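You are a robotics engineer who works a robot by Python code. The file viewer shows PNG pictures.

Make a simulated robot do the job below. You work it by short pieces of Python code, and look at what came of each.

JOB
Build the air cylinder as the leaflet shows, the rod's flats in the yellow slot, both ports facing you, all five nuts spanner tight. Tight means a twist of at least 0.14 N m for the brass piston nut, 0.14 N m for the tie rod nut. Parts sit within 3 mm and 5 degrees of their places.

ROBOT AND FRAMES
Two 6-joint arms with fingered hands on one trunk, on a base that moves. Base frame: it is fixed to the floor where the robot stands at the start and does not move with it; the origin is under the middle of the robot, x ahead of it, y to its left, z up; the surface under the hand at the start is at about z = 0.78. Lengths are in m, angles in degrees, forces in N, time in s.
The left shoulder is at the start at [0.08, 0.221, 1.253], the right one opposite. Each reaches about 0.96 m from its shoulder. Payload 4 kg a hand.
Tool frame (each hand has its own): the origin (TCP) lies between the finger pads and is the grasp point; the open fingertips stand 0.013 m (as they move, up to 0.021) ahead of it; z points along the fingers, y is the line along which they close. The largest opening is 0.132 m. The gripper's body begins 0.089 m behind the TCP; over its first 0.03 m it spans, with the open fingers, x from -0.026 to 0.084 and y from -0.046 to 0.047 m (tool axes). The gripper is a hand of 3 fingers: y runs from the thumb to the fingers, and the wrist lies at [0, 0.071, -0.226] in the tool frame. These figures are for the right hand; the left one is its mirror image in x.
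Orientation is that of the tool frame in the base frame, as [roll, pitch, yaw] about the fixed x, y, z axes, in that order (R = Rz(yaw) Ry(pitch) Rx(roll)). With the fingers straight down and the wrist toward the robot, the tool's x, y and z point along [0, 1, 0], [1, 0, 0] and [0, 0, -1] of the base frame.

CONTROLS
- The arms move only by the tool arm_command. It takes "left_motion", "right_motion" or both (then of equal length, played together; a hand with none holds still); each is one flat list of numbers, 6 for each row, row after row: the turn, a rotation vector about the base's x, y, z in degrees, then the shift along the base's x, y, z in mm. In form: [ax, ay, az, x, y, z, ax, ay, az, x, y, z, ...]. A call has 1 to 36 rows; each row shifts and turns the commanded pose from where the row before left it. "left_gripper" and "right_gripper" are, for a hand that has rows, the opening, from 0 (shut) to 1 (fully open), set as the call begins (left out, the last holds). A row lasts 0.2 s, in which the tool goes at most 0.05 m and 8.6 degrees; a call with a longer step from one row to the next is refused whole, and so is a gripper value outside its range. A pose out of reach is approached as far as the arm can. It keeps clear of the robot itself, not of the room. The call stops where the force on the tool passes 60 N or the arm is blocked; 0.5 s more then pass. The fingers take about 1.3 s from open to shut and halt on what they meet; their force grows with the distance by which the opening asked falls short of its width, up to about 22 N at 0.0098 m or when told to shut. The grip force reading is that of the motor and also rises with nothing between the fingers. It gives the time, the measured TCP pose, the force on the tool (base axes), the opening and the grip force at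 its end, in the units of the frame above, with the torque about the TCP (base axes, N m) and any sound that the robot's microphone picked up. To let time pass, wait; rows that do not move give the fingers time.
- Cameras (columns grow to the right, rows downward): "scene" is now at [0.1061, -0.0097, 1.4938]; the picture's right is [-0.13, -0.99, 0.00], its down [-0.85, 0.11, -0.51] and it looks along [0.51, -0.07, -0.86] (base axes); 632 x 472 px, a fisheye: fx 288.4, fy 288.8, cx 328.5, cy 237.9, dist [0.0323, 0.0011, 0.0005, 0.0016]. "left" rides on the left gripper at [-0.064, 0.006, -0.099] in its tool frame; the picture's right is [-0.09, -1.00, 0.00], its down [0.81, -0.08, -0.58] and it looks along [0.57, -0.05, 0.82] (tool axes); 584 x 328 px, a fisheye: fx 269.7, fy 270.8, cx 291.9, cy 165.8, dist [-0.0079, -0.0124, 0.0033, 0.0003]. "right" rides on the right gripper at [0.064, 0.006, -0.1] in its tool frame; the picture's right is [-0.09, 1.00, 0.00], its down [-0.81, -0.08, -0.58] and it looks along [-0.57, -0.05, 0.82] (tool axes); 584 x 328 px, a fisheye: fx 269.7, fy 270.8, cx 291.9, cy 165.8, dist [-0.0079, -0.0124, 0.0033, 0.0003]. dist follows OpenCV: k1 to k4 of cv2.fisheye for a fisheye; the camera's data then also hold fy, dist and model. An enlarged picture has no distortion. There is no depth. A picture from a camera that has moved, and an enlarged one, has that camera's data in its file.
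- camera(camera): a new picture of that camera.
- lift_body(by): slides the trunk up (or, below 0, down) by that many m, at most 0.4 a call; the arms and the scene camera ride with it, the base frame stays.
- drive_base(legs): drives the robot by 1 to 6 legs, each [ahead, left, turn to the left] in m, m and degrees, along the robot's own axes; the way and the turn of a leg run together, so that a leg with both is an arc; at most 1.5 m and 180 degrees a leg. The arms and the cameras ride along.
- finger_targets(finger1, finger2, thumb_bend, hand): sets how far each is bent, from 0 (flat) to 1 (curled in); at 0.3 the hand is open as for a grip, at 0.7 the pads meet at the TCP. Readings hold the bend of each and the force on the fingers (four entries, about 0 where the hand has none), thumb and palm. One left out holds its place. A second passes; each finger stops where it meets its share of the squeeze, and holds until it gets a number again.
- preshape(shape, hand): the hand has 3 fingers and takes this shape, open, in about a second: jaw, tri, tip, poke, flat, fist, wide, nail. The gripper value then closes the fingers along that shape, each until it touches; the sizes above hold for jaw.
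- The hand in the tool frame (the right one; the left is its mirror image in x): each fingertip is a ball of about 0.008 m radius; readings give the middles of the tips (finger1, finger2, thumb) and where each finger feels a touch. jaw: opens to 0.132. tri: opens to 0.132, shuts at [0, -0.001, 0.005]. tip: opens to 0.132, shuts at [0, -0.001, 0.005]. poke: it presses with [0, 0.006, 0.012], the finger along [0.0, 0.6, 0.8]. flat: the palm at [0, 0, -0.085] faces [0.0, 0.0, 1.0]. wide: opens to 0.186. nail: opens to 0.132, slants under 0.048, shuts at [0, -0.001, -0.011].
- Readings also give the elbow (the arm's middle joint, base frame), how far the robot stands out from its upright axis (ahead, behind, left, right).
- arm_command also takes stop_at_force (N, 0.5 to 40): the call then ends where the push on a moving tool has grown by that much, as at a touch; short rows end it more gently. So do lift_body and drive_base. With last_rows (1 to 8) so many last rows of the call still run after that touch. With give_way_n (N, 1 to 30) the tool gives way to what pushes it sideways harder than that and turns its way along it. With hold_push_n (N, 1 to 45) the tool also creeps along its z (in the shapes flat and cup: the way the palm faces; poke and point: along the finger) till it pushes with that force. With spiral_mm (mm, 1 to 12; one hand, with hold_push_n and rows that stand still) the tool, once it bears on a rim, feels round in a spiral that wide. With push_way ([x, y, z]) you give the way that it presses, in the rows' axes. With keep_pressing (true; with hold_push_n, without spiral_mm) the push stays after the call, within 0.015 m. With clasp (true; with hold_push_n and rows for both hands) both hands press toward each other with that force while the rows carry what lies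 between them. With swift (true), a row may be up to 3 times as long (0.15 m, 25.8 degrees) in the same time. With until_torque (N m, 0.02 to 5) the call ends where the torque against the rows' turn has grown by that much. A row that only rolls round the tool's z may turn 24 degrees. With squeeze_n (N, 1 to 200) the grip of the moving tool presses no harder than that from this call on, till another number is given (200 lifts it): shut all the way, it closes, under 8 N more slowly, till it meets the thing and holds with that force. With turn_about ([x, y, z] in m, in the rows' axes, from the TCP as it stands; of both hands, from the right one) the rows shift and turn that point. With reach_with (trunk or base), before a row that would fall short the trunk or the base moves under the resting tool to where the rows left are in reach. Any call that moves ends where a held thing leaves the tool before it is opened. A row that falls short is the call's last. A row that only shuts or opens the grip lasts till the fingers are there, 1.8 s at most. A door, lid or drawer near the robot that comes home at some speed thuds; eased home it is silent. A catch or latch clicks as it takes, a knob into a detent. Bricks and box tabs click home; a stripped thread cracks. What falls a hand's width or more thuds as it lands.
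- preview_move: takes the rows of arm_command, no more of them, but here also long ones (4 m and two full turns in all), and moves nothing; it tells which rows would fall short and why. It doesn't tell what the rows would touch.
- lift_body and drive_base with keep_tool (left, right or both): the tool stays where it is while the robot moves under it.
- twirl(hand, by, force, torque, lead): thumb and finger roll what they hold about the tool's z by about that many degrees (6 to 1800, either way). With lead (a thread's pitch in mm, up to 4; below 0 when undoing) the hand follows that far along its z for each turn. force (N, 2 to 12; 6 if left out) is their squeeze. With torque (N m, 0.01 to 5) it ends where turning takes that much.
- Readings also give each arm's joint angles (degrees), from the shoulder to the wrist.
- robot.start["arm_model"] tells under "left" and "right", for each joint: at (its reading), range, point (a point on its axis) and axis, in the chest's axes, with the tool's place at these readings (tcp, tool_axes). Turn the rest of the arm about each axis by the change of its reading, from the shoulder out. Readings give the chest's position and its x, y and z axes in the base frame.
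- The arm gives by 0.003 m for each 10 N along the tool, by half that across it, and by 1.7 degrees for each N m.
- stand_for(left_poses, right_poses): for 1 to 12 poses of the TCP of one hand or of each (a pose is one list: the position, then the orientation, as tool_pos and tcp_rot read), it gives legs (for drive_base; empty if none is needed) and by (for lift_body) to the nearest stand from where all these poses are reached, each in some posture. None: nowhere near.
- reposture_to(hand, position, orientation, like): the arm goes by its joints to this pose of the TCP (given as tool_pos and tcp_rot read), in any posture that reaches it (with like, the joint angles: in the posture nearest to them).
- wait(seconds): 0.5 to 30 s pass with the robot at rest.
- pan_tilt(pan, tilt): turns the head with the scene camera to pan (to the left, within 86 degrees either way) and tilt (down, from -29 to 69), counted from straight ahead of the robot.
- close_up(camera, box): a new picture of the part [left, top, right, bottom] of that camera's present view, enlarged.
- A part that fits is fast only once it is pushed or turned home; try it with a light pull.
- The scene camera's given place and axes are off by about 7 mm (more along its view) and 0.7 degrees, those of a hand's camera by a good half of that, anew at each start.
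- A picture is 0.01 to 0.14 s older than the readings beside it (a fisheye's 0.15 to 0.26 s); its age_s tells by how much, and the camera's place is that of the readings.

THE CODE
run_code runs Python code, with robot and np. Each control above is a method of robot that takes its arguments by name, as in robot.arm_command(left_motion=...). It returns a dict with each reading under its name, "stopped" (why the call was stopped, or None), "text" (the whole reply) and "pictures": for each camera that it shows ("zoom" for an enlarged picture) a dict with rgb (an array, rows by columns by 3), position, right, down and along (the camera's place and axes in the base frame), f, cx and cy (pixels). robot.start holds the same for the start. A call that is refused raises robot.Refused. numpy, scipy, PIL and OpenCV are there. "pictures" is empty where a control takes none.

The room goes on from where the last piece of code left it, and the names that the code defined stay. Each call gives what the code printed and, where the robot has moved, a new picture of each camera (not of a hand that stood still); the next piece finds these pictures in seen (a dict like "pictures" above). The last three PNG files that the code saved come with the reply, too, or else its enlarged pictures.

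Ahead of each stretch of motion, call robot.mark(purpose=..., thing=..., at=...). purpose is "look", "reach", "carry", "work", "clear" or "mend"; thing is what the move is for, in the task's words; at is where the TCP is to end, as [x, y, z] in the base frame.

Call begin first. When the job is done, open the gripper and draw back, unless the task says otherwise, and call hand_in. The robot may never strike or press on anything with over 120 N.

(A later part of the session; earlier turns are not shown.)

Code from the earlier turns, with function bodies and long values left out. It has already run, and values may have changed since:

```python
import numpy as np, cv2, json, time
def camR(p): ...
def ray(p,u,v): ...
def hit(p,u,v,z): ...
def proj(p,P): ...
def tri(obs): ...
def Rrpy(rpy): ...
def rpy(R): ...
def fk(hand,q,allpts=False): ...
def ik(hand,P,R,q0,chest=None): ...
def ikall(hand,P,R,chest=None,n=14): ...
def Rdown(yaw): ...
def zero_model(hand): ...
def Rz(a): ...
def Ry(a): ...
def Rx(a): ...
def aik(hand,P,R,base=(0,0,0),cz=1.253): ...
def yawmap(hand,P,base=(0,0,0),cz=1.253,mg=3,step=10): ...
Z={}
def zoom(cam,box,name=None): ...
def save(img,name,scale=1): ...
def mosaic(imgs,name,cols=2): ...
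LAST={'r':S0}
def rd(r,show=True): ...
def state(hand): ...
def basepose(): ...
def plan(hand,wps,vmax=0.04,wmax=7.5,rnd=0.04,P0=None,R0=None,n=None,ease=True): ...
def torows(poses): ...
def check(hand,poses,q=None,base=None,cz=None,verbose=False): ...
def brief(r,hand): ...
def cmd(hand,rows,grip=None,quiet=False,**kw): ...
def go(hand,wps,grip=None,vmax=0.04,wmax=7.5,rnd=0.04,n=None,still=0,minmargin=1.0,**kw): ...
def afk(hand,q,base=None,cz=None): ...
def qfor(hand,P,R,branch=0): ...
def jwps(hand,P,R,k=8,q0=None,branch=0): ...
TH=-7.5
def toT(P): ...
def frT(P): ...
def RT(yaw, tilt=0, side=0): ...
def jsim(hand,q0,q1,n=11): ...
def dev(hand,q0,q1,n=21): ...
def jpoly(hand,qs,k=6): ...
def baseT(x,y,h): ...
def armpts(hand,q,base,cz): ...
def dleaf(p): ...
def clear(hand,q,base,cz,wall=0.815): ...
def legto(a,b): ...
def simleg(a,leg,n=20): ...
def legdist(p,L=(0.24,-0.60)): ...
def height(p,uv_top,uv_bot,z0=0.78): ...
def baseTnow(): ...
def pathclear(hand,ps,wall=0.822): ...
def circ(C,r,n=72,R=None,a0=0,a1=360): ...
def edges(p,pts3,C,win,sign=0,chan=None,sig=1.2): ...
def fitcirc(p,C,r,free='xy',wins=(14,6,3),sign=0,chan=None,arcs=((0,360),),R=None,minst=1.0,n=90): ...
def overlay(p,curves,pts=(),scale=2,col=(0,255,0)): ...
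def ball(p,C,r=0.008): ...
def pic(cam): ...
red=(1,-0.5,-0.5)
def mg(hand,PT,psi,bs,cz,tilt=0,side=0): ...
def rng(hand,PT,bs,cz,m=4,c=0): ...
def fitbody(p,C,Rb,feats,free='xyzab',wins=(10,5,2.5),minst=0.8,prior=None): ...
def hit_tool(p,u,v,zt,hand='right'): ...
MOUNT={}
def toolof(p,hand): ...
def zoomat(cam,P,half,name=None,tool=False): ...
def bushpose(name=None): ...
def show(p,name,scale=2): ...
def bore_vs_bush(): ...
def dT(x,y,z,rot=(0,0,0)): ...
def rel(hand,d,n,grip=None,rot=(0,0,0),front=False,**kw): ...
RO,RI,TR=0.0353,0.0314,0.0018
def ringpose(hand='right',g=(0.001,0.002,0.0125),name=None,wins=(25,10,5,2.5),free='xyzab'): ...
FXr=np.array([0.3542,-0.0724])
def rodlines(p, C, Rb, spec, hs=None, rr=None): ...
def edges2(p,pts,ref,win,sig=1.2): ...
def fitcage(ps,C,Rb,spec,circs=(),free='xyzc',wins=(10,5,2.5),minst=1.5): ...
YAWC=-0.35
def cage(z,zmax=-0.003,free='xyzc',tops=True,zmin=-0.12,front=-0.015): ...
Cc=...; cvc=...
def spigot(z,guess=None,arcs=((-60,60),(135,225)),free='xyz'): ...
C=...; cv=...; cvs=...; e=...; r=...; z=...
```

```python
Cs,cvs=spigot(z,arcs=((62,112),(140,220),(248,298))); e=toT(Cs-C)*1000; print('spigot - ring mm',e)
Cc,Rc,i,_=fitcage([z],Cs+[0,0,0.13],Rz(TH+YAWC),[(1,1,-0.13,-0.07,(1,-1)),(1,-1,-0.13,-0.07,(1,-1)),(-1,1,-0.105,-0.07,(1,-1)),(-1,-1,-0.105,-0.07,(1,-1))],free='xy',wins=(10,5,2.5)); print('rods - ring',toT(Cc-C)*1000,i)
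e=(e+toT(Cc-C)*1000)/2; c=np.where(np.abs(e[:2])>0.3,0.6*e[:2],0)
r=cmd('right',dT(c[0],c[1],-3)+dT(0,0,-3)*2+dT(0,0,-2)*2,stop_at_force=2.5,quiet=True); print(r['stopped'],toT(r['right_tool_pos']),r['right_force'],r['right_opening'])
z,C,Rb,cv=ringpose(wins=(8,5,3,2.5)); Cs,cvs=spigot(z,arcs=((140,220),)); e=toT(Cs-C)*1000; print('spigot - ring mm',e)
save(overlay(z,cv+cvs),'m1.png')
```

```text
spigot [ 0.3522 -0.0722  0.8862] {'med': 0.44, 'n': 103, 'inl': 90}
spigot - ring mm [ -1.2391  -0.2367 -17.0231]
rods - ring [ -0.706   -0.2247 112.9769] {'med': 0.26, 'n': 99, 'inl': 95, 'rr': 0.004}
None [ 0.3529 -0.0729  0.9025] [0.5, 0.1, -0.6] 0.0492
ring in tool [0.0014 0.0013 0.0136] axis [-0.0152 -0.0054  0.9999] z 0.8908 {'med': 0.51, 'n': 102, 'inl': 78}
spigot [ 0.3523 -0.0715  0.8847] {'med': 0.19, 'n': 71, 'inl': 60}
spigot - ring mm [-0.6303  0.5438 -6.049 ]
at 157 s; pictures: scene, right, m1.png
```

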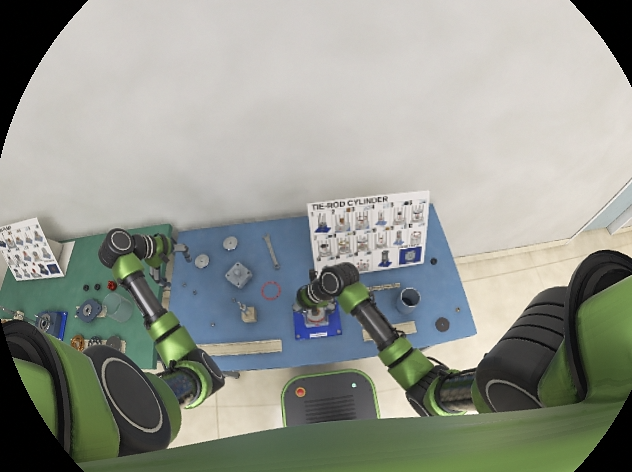

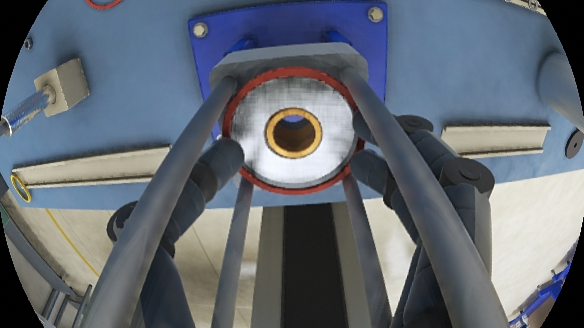

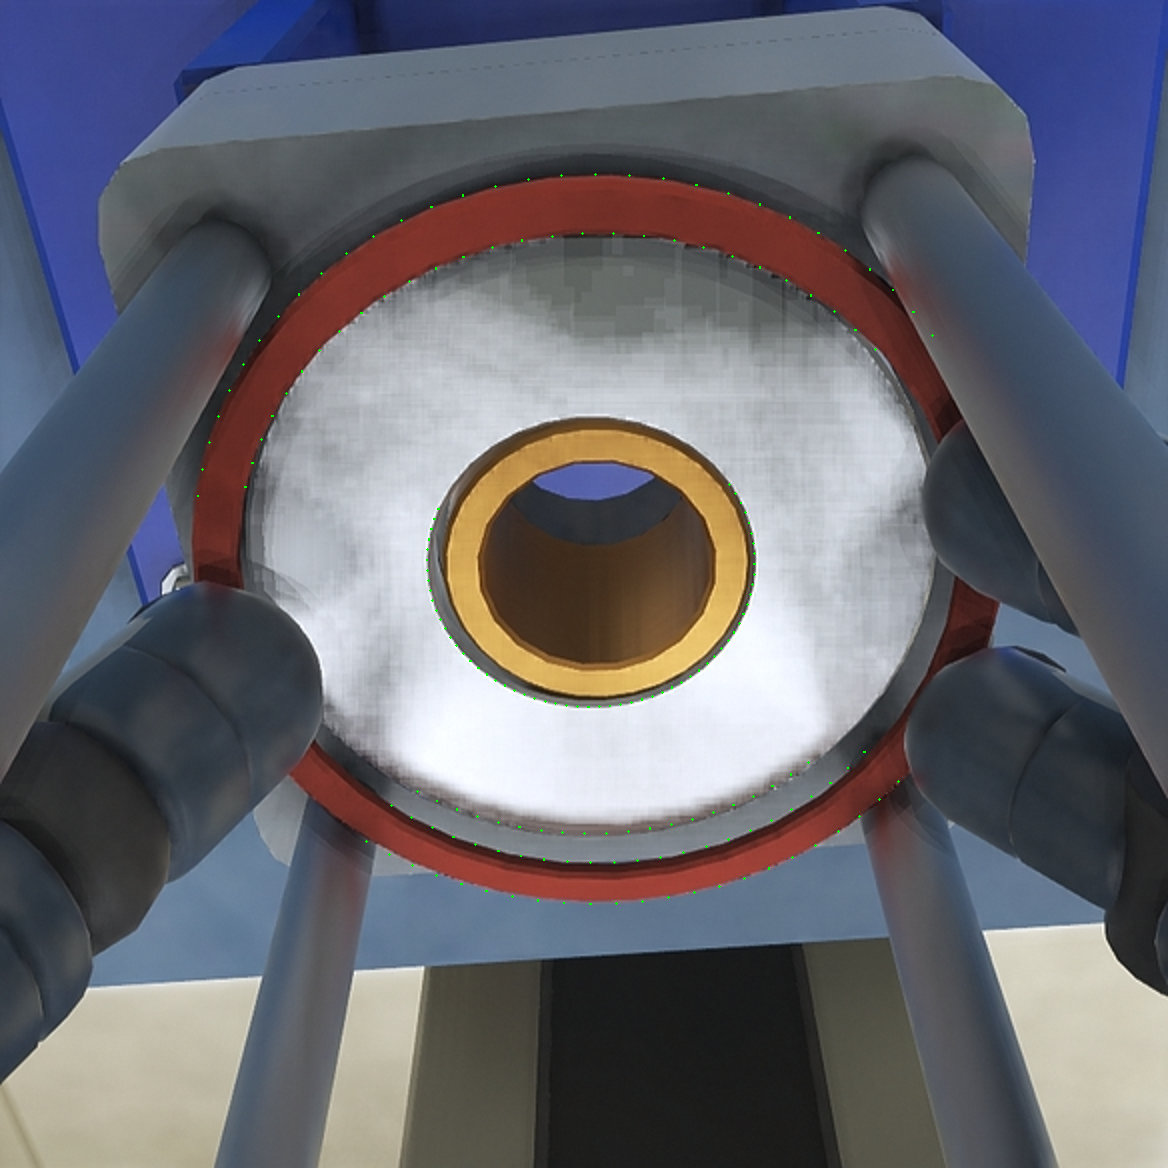

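```python
r=cmd('right',dT(-0.2,0.35,-1)+dT(0,0,-1)*8,stop_at_force=2.0); print(toT(r['right_tool_pos']))
z,C,Rb,cv=ringpose(wins=(8,5,3,2.5)); Cs,cvs=spigot(z,arcs=((140,220),)); e=toT(Cs-C)*1000; print('spigot - ring mm',e)
save(overlay(z,cv+cvs),'m1.png')
```

```text
t 158.7 stopped: stopped in row 8 (right hand): the force on the tool changed by as much as was asked; the commanded pose now lies on the row's line, as far along as the tool got | right pos [0.3398, -0.1164, 0.8972] rot [-180.0, 0.1, -7.5] F [1.4, -0.6, 1.3] M [0.03, 0.05, 0.01] open 0.0492 grip 5.8 ff [3.2, 3.1, 0.0, 0.0, 7.2, 0.8] q [-27.9, -7.9, 0.0, 100.7, 36.1, -74.7, 113.9]
   > right_touch: [[0.0074, 0.0368, 0.0133], [-0.0071, 0.0368, 0.0142], [0.0039, -0.0323, 0.0136]]
   > right joints allow a turn about the tool's z of: [40.0, -60.0]
   > stops so far: 1
   > stopped in row 8 (right hand): the force on the tool changed by as much as was asked; the commanded pose now lies on the row's line, as far along as the tool got
[ 0.3521 -0.0711  0.8972]
ring in tool [0.0017 0.0009 0.0136] axis [-0.0146  0.0213  0.9997] z 0.8859 {'med': 0.27, 'n': 58, 'inl': 46}
spigot [ 0.3509 -0.0721  0.8866] {'med': 0.2, 'n': 80, 'inl': 74}
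spigot - ring mm [-0.5752 -0.7604  0.7479]
at 159 s; pictures: scene, right, m1.png
```

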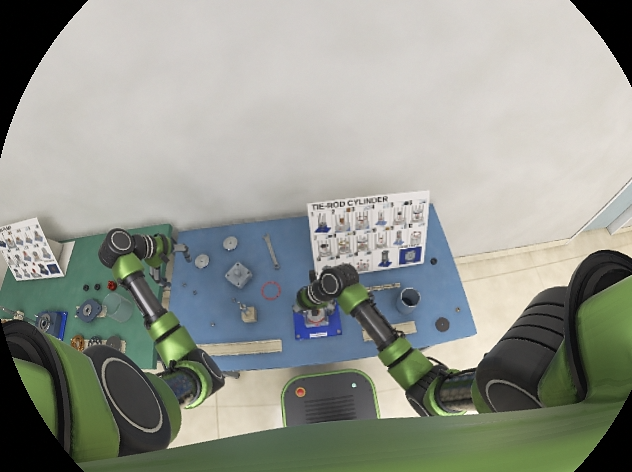

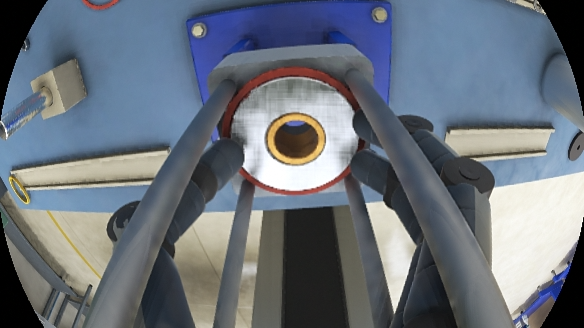

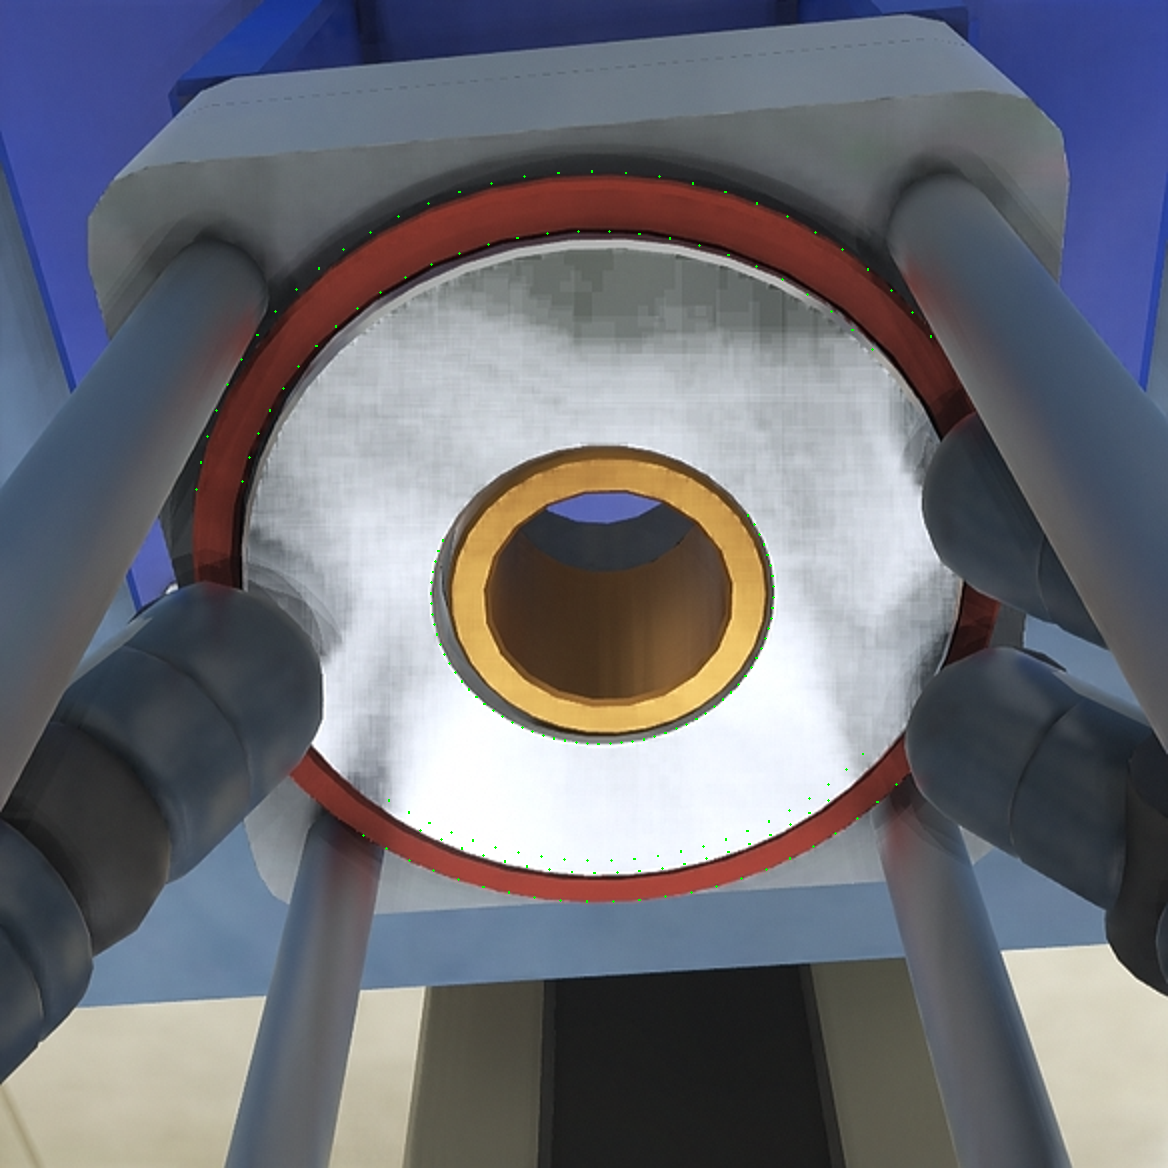

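```python
robot.mark(purpose='clear',thing='seal ring',at=[0.3398,-0.1164,0.905])
r=cmd('right',[0]*6,grip=0.44,squeeze_n=200,quiet=True)
r=cmd('right',dT(0.5,0,4)+dT(0.5,0,6)+dT(0,0,10))
z=zoomat('right',[0,0,0.034],85,'r25',tool=True)
Cs,cvs=spigot(z,arcs=((-50,50),(140,220)))
feats=[dict(z=0,r=RO,arcs=((140,220),),sign=-1,chan=red),dict(z=-TR,r=RO,arcs=((-35,35),),sign=-1,chan=red),dict(z=0,r=RI,arcs=((-35,35),),sign=1,chan=red),dict(z=0,r=RO,arcs=((65,110),(250,295)),sign=-1,chan=red)]
C,Rb,i,cv=fitbody(z,Cs-[0,0,0.003],Rz(TH),feats,free='xyz',wins=(10,5,2.5),minst=3); print('ring top - spigot top',toT(C-Cs)*1000,i)
save(overlay(z,cv+cvs),'m1.png')
```

```text
t 160.9 stopped: None | right pos [0.3409, -0.118, 0.9184] rot [-180.0, 0.0, -7.5] F [-0.4, 0.1, 0.2] M [-0.01, 0.0, 0.02] open 0.0581 grip 0.1 ff [0.1, 0.0, 0.0, 0.0, 0.0, 0.1] q [-27.8, -8.0, 0.0, 104.1, 35.6, -77.3, 115.7]
   > right joints allow a turn about the tool's z of: [40.0, -60.0]
   > stops so far: 1
spigot [ 0.353  -0.0731  0.8895] {'med': 0.33, 'n': 100, 'inl': 78}
ring top - spigot top [-0.9014  0.6595 -3.8397] {'med': 0.25, 'n': 56, 'inl': 54}
at 161 s; pictures: scene, right, m1.png
```

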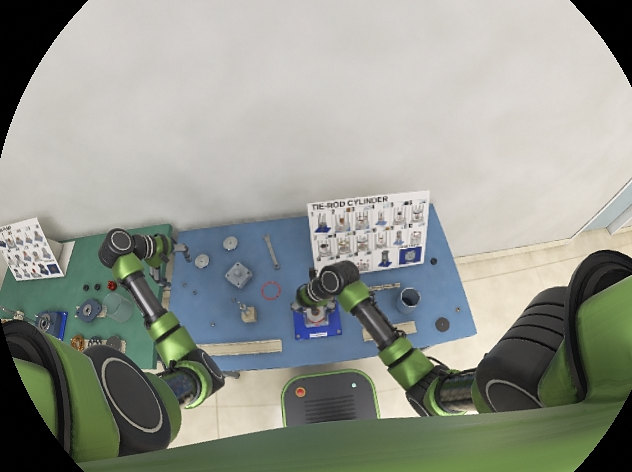

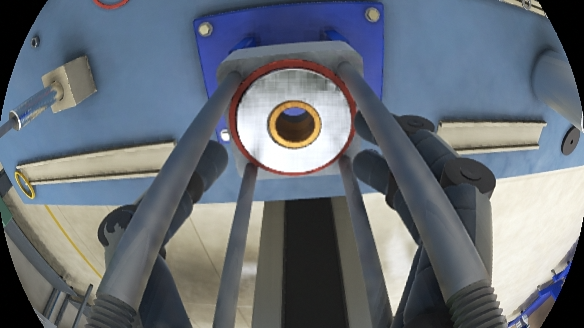

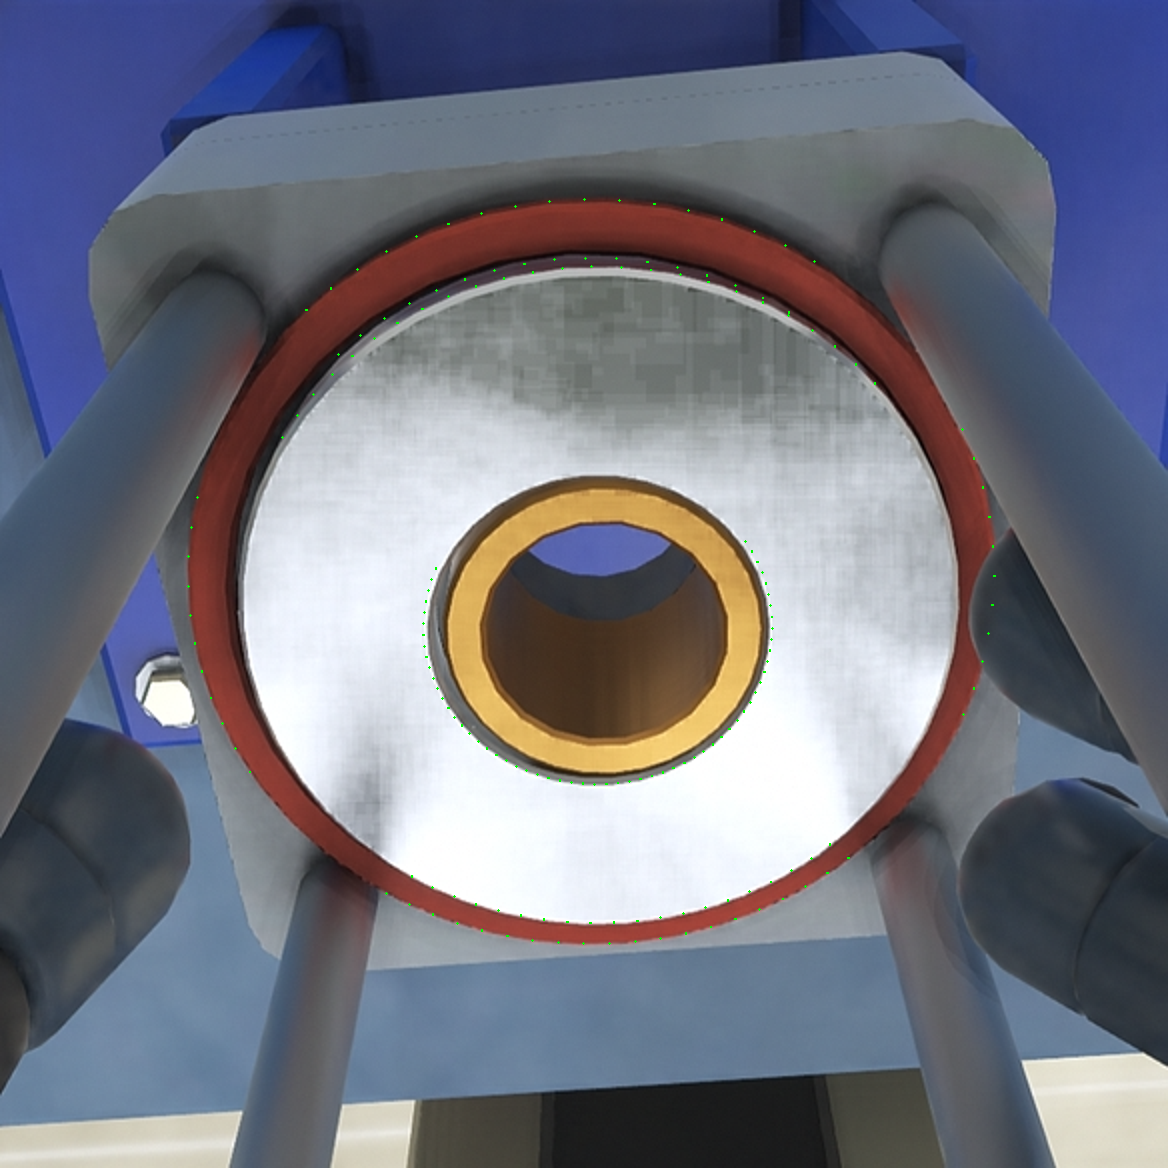

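```python
def go2(wl,wr,gl=None,gr=None,kl={},kr={},delay=(0,0),**kw):
    pl=plan('left',wl,**kl); pr=plan('right',wr,**kr)
    for h,p in (('left',pl),('right',pr)):
        m,j,q=check(h,p)
        if m<1 or j>40: raise RuntimeError('path check %s %s %s %s'%(h,m,j,q))
    a=[0.0]*6*delay[0]+torows(pl); b=[0.0]*6*delay[1]+torows(pr); n=max(len(a),len(b)); a+=[0.0]*(n-len(a)); b+=[0.0]*(n-len(b))
    args=dict(left_motion=a,right_motion=b)
    if gl is not None: args['left_gripper']=float(gl)
    if gr is not None: args['right_gripper']=float(gr)
    r=rd(robot.arm_command(**args,**kw),False); brief(r,'left'); brief(r,'right'); return r
ROD=np.array([0.389,0.1547])
PT=toT(state('right')[0])
wr=[(frT([PT[0],PT[1],1.06]),RT(0)),(frT([0.42,-0.30,1.04]),RT(-15))]
wl=[(frT([ROD[0]+0.01,ROD[1]+0.02,0.975]),RT(190)),(frT([ROD[0],ROD[1],0.945]),RT(180))]
print(check('left',plan('left',wl)),check('right',plan('right',wr)))
robot.mark(purpose='reach',thing='piston rod',at=[float(x) for x in frT([*ROD,0.878])])
r=go2(wl,wr,gl=0.34,kl=dict(vmax=0.03,wmax=5,rnd=0.015),kr=dict(vmax=0.04,rnd=0.02))
a=zoomat('left',frT([*ROD,0.885]),65,'l26_rod'); b=zoomat('left',frT([*ROD,0.927]),14,'l26_top'); c=zoomat('left',frT([*ROD,0.815]),25,'l26_blk'); d=zoomat('right',frT([*ROD,0.86]),35,'r26_rod')
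mosaic([a,b,c,d],'m1.png')
```

```text
(np.float64(8.2), np.float64(5.7), array([  14.,   -6.,    0.,  107.,   41., -107.,   86.])) (np.float64(7.0), np.float64(6.3), array([  12.,   -2.,    0.,  118.,   42., -108.,  110.]))
t 163.7 stopped: None | left pos [0.4064, 0.1027, 0.9446] rot [180.0, -0.1, 172.5] F [-0.9, 0.0, -0.5] M [0.02, 0.01, 0.02] open 0.0459 grip 0.0 ff [0.1, 0.0, 0.1, 0.0, 0.0, 0.0] q [13.7, -6.7, 0.0, 107.2, 40.7, -106.9, 86.3]
   > left joints allow a turn about the tool's z of: [10.0, -80.0]
   > right joints allow a turn about the tool's z of: [60.0, -10.0]
   > stops so far: 1
t 163.7 stopped: None | right pos [0.3765, -0.3527, 1.0405] rot [179.9, 0.2, -22.4] F [0.2, -0.3, -0.3] M [-0.04, 0.01, 0.02] open 0.0581 grip 0.0 ff [0.1, 0.1, 0.1, 0.0, 0.1, 0.0] q [11.9, -1.9, 0.0, 118.7, 42.5, -108.5, 110.2]
   > left joints allow a turn about the tool's z of: [10.0, -80.0]
   > right joints allow a turn about the tool's z of: [60.0, -10.0]
   > stops so far: 1
at 164 s; pictures: scene, right, left, m1.png
```

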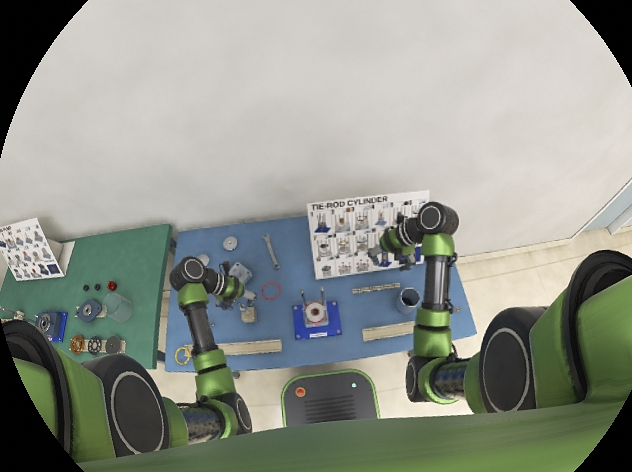

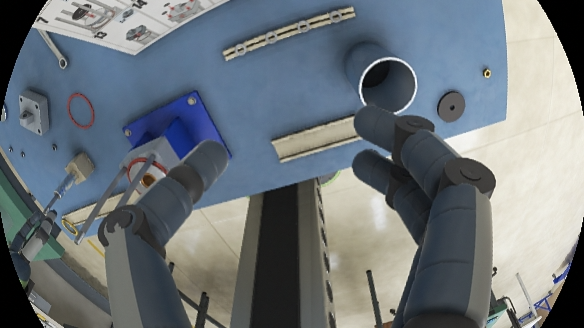

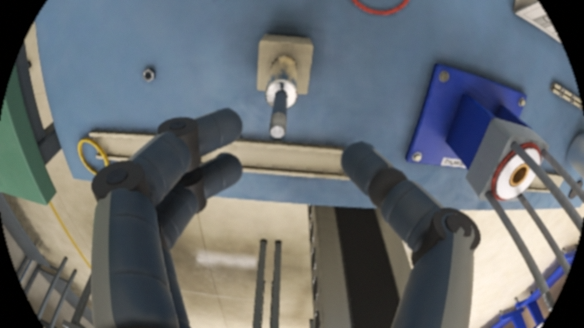

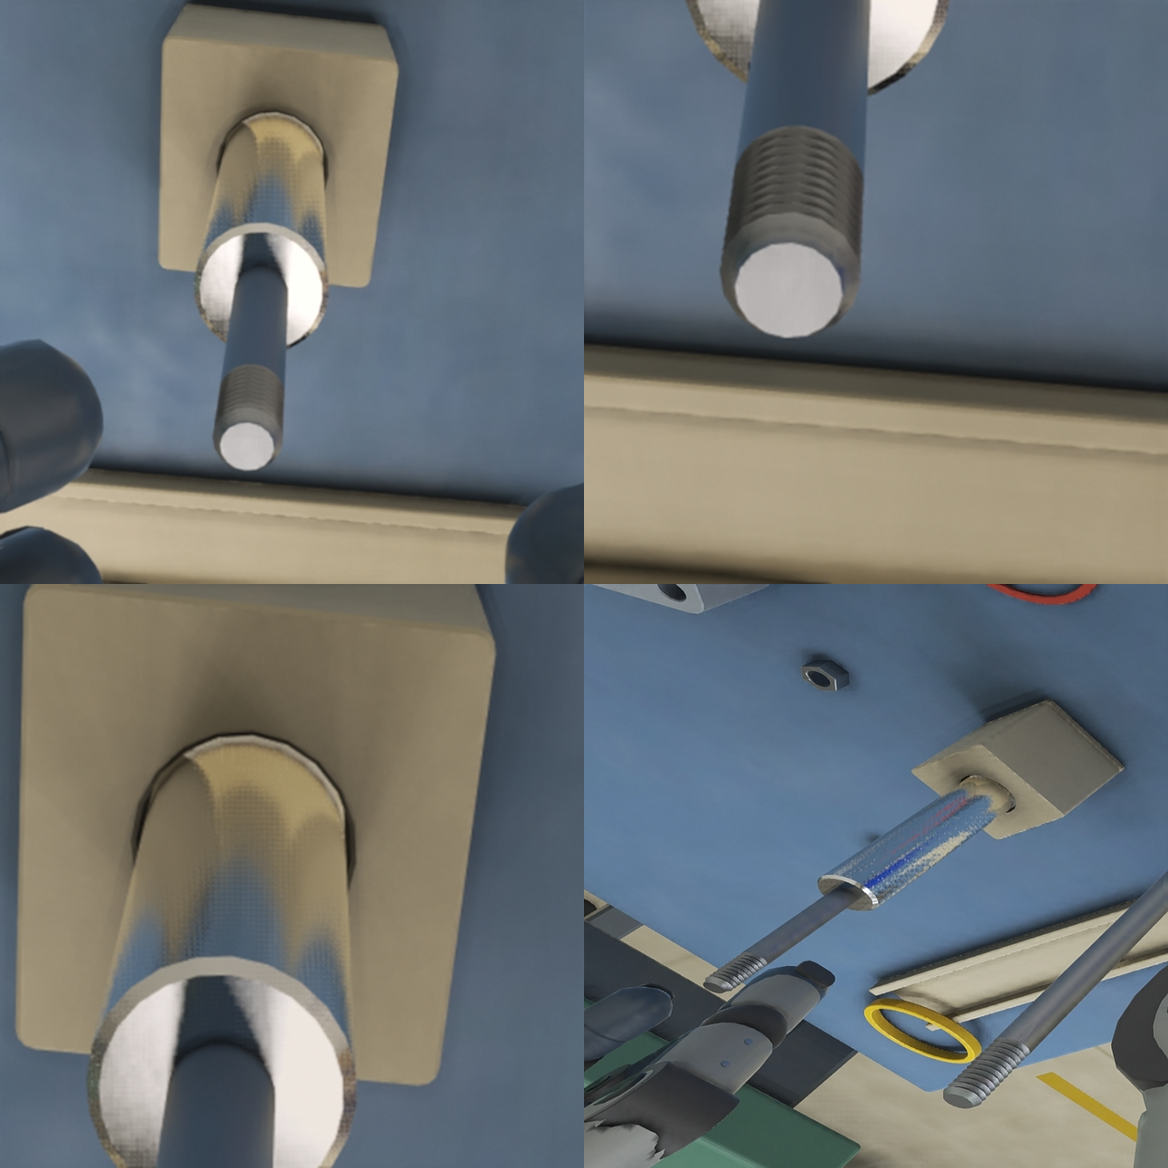

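```python
za=Z['l26_rod']; zt=Z['l26_top']; P,R=za['tool']
Ct,rt,i=fitcirc(zt,hit(zt,205,289,0.927),0.0031,'xyr',wins=(8,4,2.5),sign=-1); print('top',toT(Ct),rt,i)
Csh,rs,i=fitcirc(za,hit(za,262,287,0.8775),0.01,'xyr',wins=(8,4,2.5),arcs=((60,140),(220,300))); print('shoulder',toT(Csh),rs,i)
X,res=tri([(zt,*proj(zt,Ct)),(Z['r26_rod'],135,400),(Z['l17_rod'],321,480)]); print('tri top',toT(X),res)
print('in tool',R.T@(Ct-P),R.T@(Csh-P),'pic-reading',P-state('left')[0])
ft=np.array(LAST['r']['left_fingertips']); print(ft)
ims=[]
for k in range(3):
    zz=zoomat('left',ft[k],32,tool=True); P,R=zz['tool']; ims.append(overlay(zz,[ball(zz,P+R@ft[k])],scale=1))
mosaic(ims,'m1.png')
```

```text
top [0.3887 0.16   0.927 ] 0.0032216250193868807 {'rms': 0.25, 'n': 90, 'inl': 90}
shoulder [0.3895 0.1601 0.8775] 0.00963877116818186 {'rms': 0.21, 'n': 35, 'inl': 32}
tri top [0.3942 0.1597 0.934 ] [0.0015 0.0026 0.0011]
in tool [-0.001   0.0072  0.018 ] [-0.0019  0.0072  0.0675] pic-reading [-0.002  -0.0018  0.0004]
[[-0.0117  0.0303  0.0049]
 [ 0.0117  0.03    0.0056]
 [ 0.0001 -0.0309  0.0044]]
at 164 s; pictures: m1.png
```

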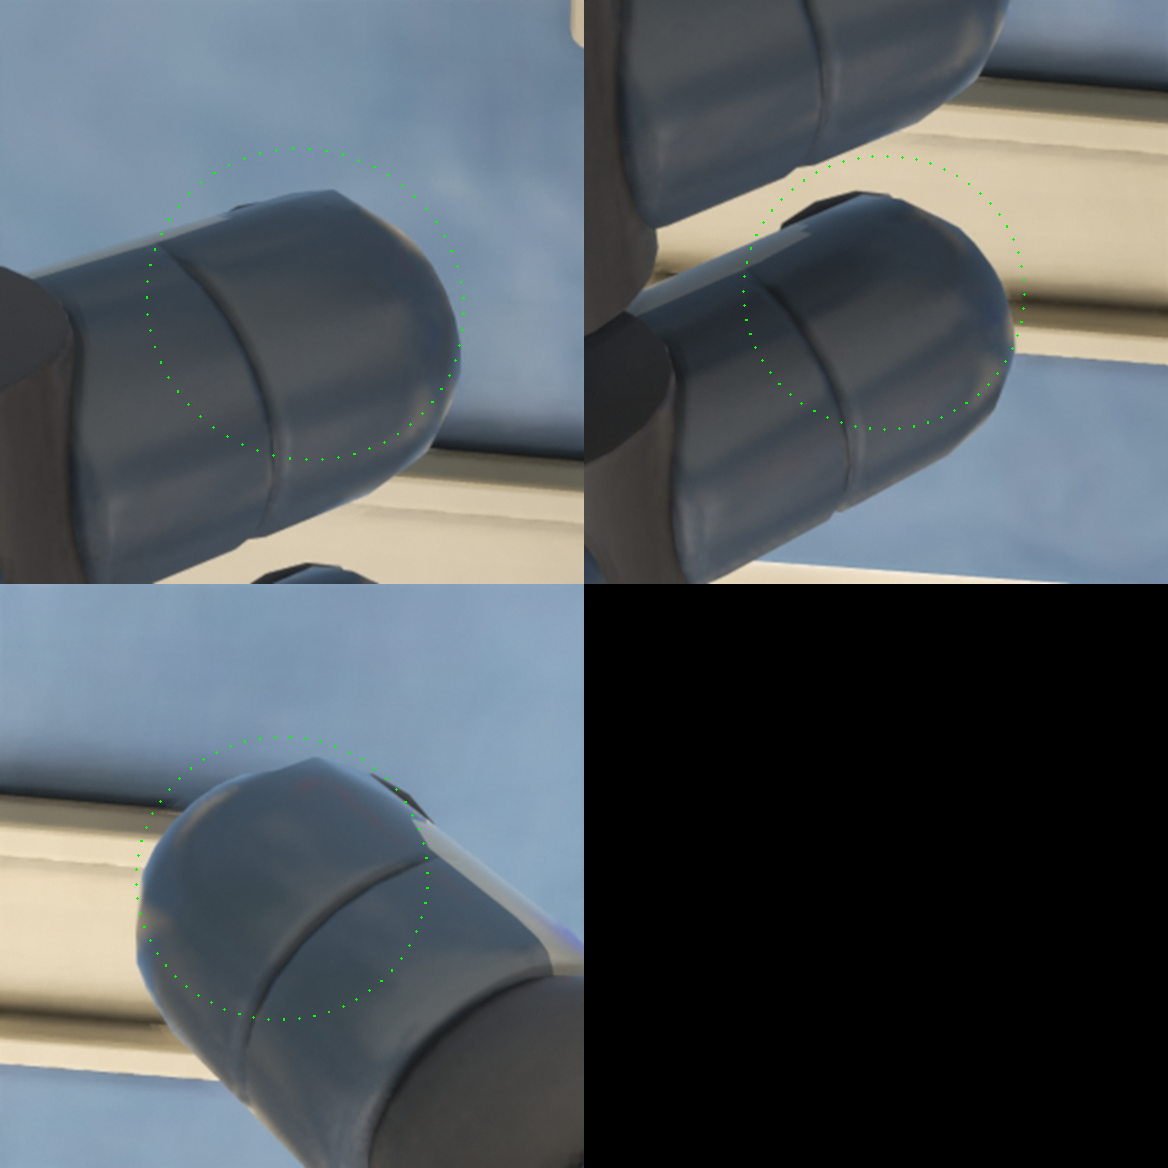

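```python
MOUNT['left']=(np.array([-0.0658,0.0062,-0.098]),MOUNT['left'][1])
P,R=state('left'); d=R@np.array([-0.005,0.0049,0]); d[2]=0.884-P[2]
r=rel('left',d,5,front=True,grip=0.30)
z=zoomat('left',[0,0,0.0],70,'l27',tool=True); P,R=z['tool']
zt=zoomat('left',[0,0.002,-0.048],25,'l27_top',tool=True)
mosaic([z,zt],'m1.png')
```

```text
t 165.1 stopped: None | left pos [0.4113, 0.1066, 0.8848] rot [180.0, -0.2, 172.6] F [-0.2, 0.1, -0.3] M [-0.01, 0.01, 0.0] open 0.0397 grip 0.2 ff [0.0, 0.1, 0.0, 0.1, 0.0, 0.1] q [14.2, -5.6, 0.0, 96.1, 39.1, -99.6, 79.3]
   > left joints allow a turn about the tool's z of: [30.0, -80.0]
   > stops so far: 1
at 165 s; pictures: scene, left, m1.png
```

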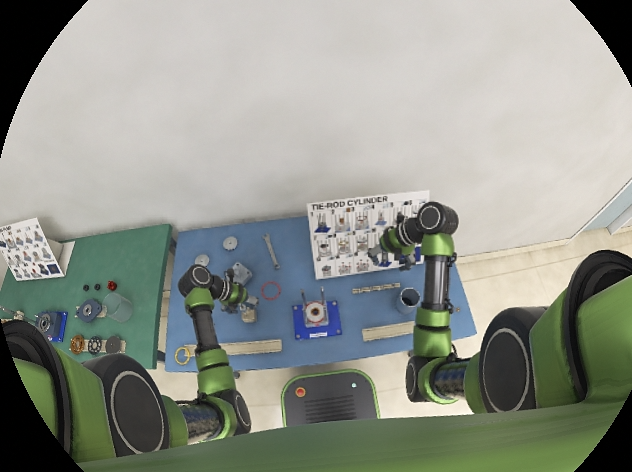

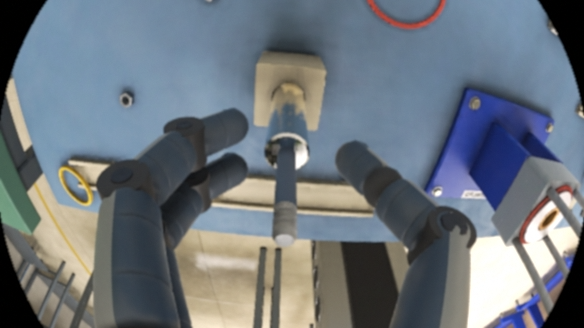

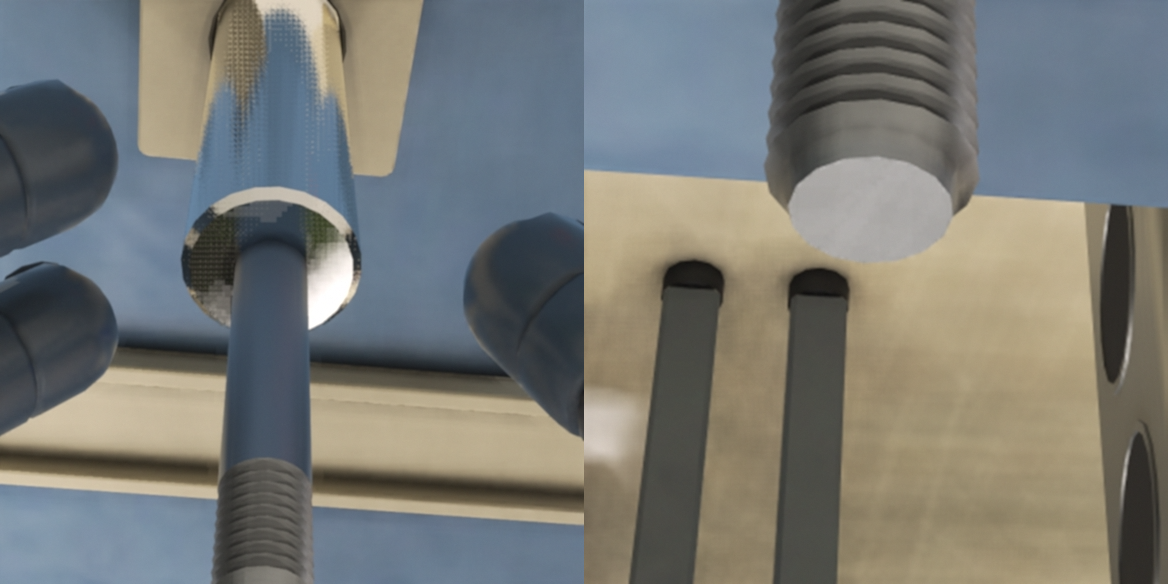

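```python
Ct,rt,i=fitcirc(zt,hit_tool(zt,287,209,-0.045,'left'),0.0031,'xy',wins=(25,10,4),sign=-1)
Ct,rt,i=fitcirc(zt,Ct,0.0031,'xyz',wins=(8,4,2.5),sign=-1); print('top in tool',R.T@(Ct-P),Ct[2],i)
X,res=tri([(zt,*proj(zt,Ct)),(Z['l26_top'],205,289)]); print('tri',R.T@(X-P),X[2],res)
Csh,rs,i=fitcirc(z,hit_tool(z,272,262,0.005,'left'),0.0097,'xyz',wins=(8,4,2.5),arcs=((50,135),(225,310))); print('shoulder in tool',R.T@(Csh-P),Csh[2],i)
for zz in (0.0,0.003,0.006,0.009): print(zz,R.T@(hit_tool(z,271,262,zz,'left')-P),np.linalg.norm(hit_tool(z,181,258,zz,'left')-hit_tool(z,362,266,zz,'left')))
```

```text
top in tool [ 0.001   0.0023 -0.044 ] 0.9305098651887135 {'rms': 0.29, 'n': 68, 'inl': 58}
tri [ 0.0008  0.0022 -0.0441] 0.9305830197169004 [0.0001 0.0001]
shoulder in tool [-0.0012  0.0029  0.0033] 0.8831149278815482 {'rms': 0.68, 'n': 38, 'inl': 22}
0.0 [-0.004   0.0026 -0.    ] 0.019623473935557013
0.003 [-0.0021  0.0025  0.003 ] 0.020224192525421007
0.006 [-0.0002  0.0024  0.006 ] 0.020824911115284988
0.009 [0.0017 0.0023 0.009 ] 0.02142562970514898
at 165 s; pictures: none, as the robot has not moved
```

```python
r=rel('left',frT([0.0005,0,-0.006]),2,quiet=True)
r=cmd('left',[0]*6*3,grip=0.0,squeeze_n=17); print(r['left_fingertips'])
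robot.mark(purpose='carry',thing='piston rod, through the bush with its flats into the yellow slot',at=[float(x) for x in frT([*FXr,0.905])])
r=cmd('left',[0,0,0,0,0,3,0,0,0,0,0,6]+[0,0,0,0,0,9]*2+[0,0,0,0,0,12]*4+[0]*12,stop_at_force=8); print(r['left_fingertips'])
P,R=state('left'); B=P+R@np.array([0,0.002,0.092])
a=zoomat('left',[0,0.002,0.08],22,'l28_end',tool=True); b=zoomat('right',B+[0,0,0.005],14,'r28_end'); c=zoomat('scene',B,16,'s28_end'); d=zoomat('left',[0,0,0.0],70,'l28',tool=True)
mosaic([a,b,c,d],'m1.png')
```

```text
t 168.1 stopped: None | left pos [0.4117, 0.1065, 0.8792] rot [179.9, -0.2, 172.6] F [-1.0, 0.0, 0.0] M [0.02, -0.04, 0.04] open 0.0124 grip 11.5 ff [7.3, 4.7, 0.0, 0.0, 10.4, 0.1] q [14.2, -5.4, 0.0, 94.8, 39.0, -98.7, 78.6]
   > left_mean force: [0.13, 0.08, 0.02]
   > left_touch: [[-0.0079, 0.0104, 0.005], [0.0066, 0.0084, 0.0049], [-0.0022, -0.0076, 0.0027]]
   > right_mean force: [0.06, -0.08, 0.03]
   > left joints allow a turn about the tool's z of: [30.0, -80.0]
   > stops so far: 1
[[-0.0117, 0.0146, 0.0044], [0.0123, 0.0125, 0.0052], [0.0003, -0.013, 0.0033]]
t 171.7 stopped: None | left pos [0.4098, 0.1066, 0.9527] rot [180.0, -0.2, 172.6] F [-1.0, 0.8, -2.4] M [-0.01, -0.01, -0.02] open 0.0109 grip 16.6 ff [10.1, 6.8, 0.0, 0.0, 14.5, 0.0] q [14.3, -5.7, 0.0, 107.8, 41.0, -108.5, 86.9]
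   > left_mean force: [-0.29, 0.51, -3.0]
   > left_touch: [[-0.0093, 0.01, 0.0042], [0.0062, 0.0081, 0.0046], [-0.0009, -0.0076, 0.0029]]
   > right_mean force: [-0.01, 0.18, -0.06]
   > left joints allow a turn about the tool's z of: [10.0, -80.0]
   > stops so far: 1
[[-0.0117, 0.0146, 0.0044], [0.0121, 0.0111, 0.0054], [0.0003, -0.013, 0.0033]]
at 172 s; pictures: scene, left, m1.png
```

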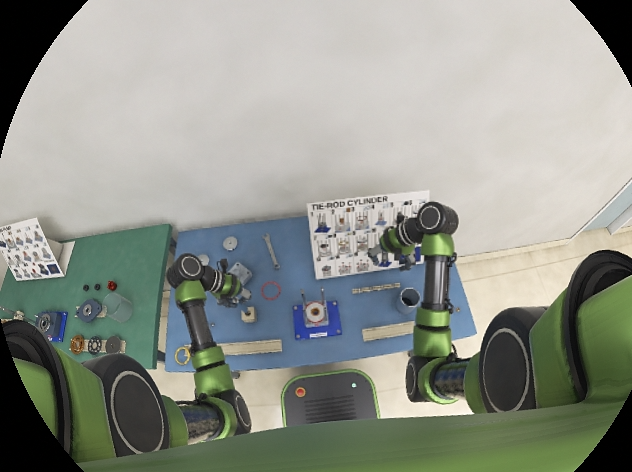

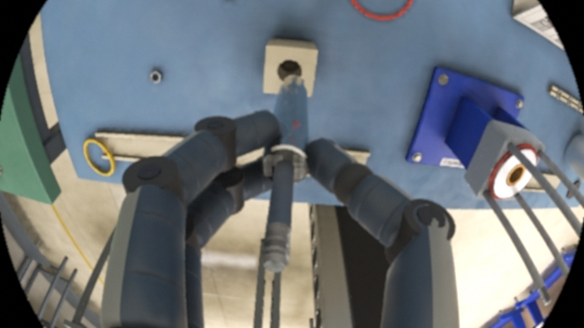

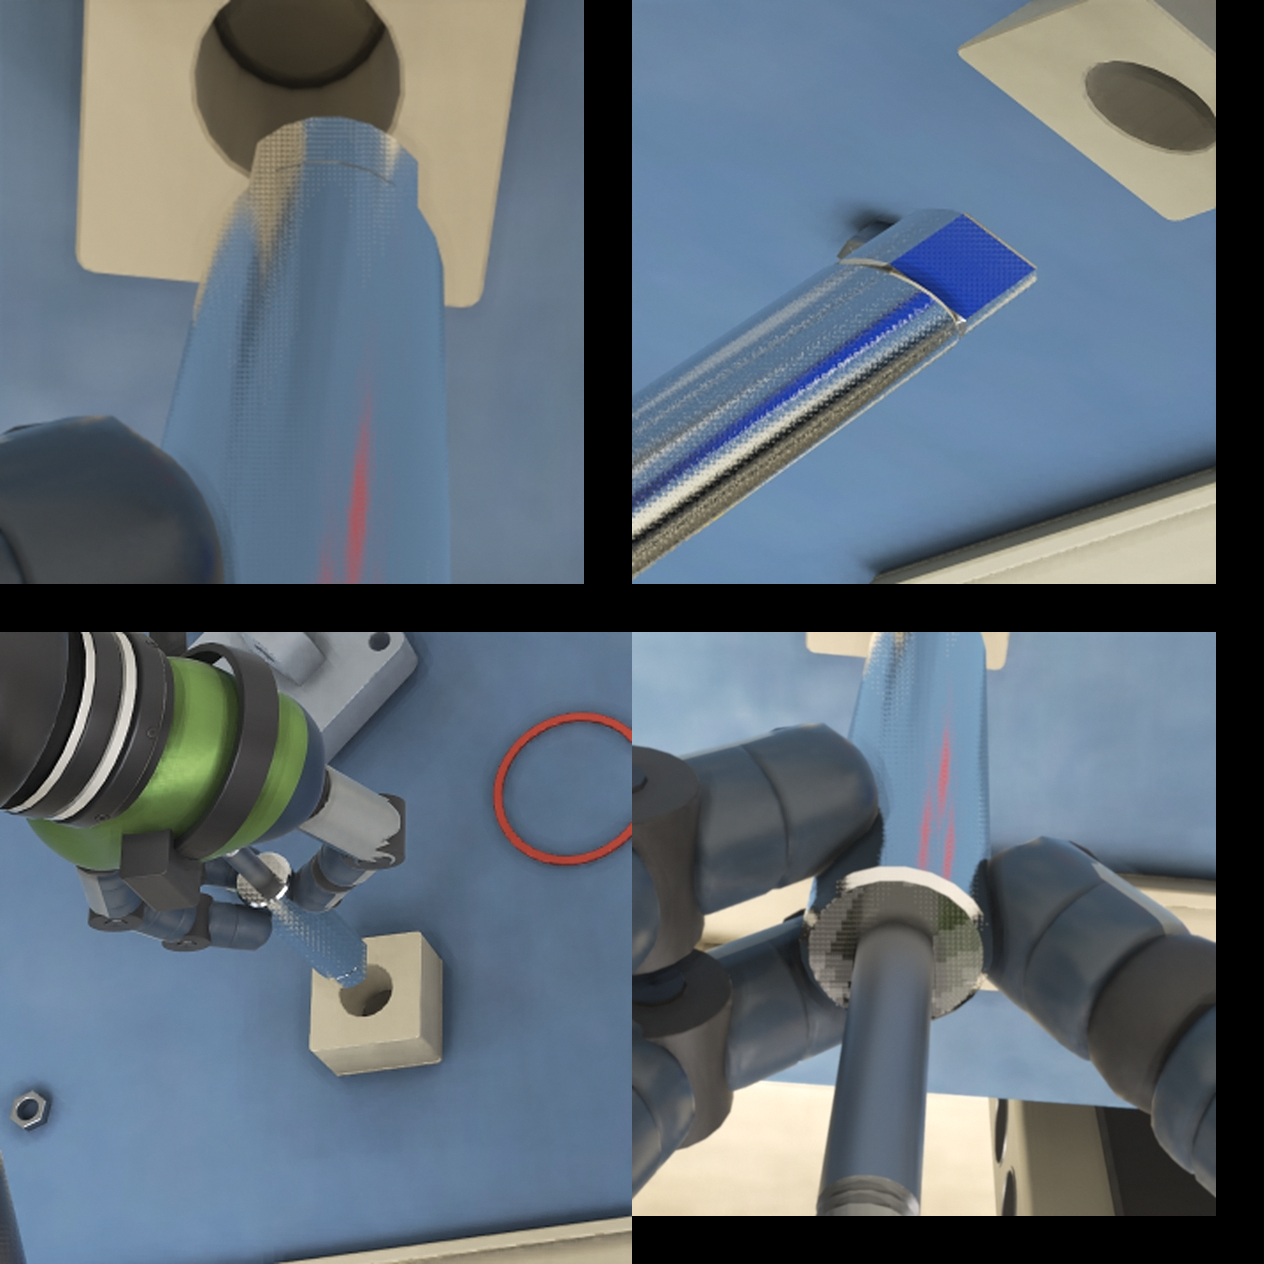

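```python
ze=Z['l28_end']; zr=Z['r28_end']; zl=Z['l28']; P,R=ze['tool']
def rodpose(show=True):
    zt=zoomat('left',[0.0,0.004,-0.05],30,tool=True); ze=zoomat('left',[0,0.0,0.08],22,tool=True); P,R=zt['tool']
    return zt,ze
zt,_=rodpose()
g=zt['rgb'].astype(float); 
save(zt,'m2.png')
# corner of flat (camera side, thumb side) seen by both cameras
X,res=tri([(ze,417,161),(zr,332,213)]); print('corner',R.T@(X-P),res)
for L in (0.090,0.095,0.100):
    a=hit_tool(ze,257,146,L,'left'); b=hit_tool(ze,417,161,L,'left'); c=hit_tool(ze,330,116,L,'left')
    print(L,R.T@(a-P),R.T@(b-P),R.T@(c-P),'AF',np.linalg.norm(a-b))
def vplane(p,u,v,P0,n): d=ray(p,u,v); o=np.array(p['position']); return o+d*((P0-o)@n)/(d@n)
n=frT([0,1,0]); q=[toT(vplane(zr,u,v,X,n)) for u,v in [(332,213),(404,267),(334,318),(259,269)]]; print(np.array(q))
```

```text
corner [-0.0085 -0.0081  0.0937] [0.0003 0.0003]
0.09 [-0.0093  0.0059  0.09  ] [-0.0093 -0.0078  0.09  ] [-0.0124 -0.      0.09  ] AF 0.013763032514706106
0.095 [-0.0078  0.0059  0.095 ] [-0.0078 -0.0082  0.095 ] [-0.0109 -0.0002  0.095 ] AF 0.014129070613501469
0.1 [-0.0063  0.0059  0.1   ] [-0.0063 -0.0086  0.1   ] [-0.0095 -0.0004  0.1   ] AF 0.014495108712296837
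[[0.4007 0.1514 0.8616]
 [0.388  0.1514 0.8617]
 [0.3881 0.1514 0.8743]
 [0.4001 0.1514 0.8748]]
at 172 s; pictures: m2.png
```

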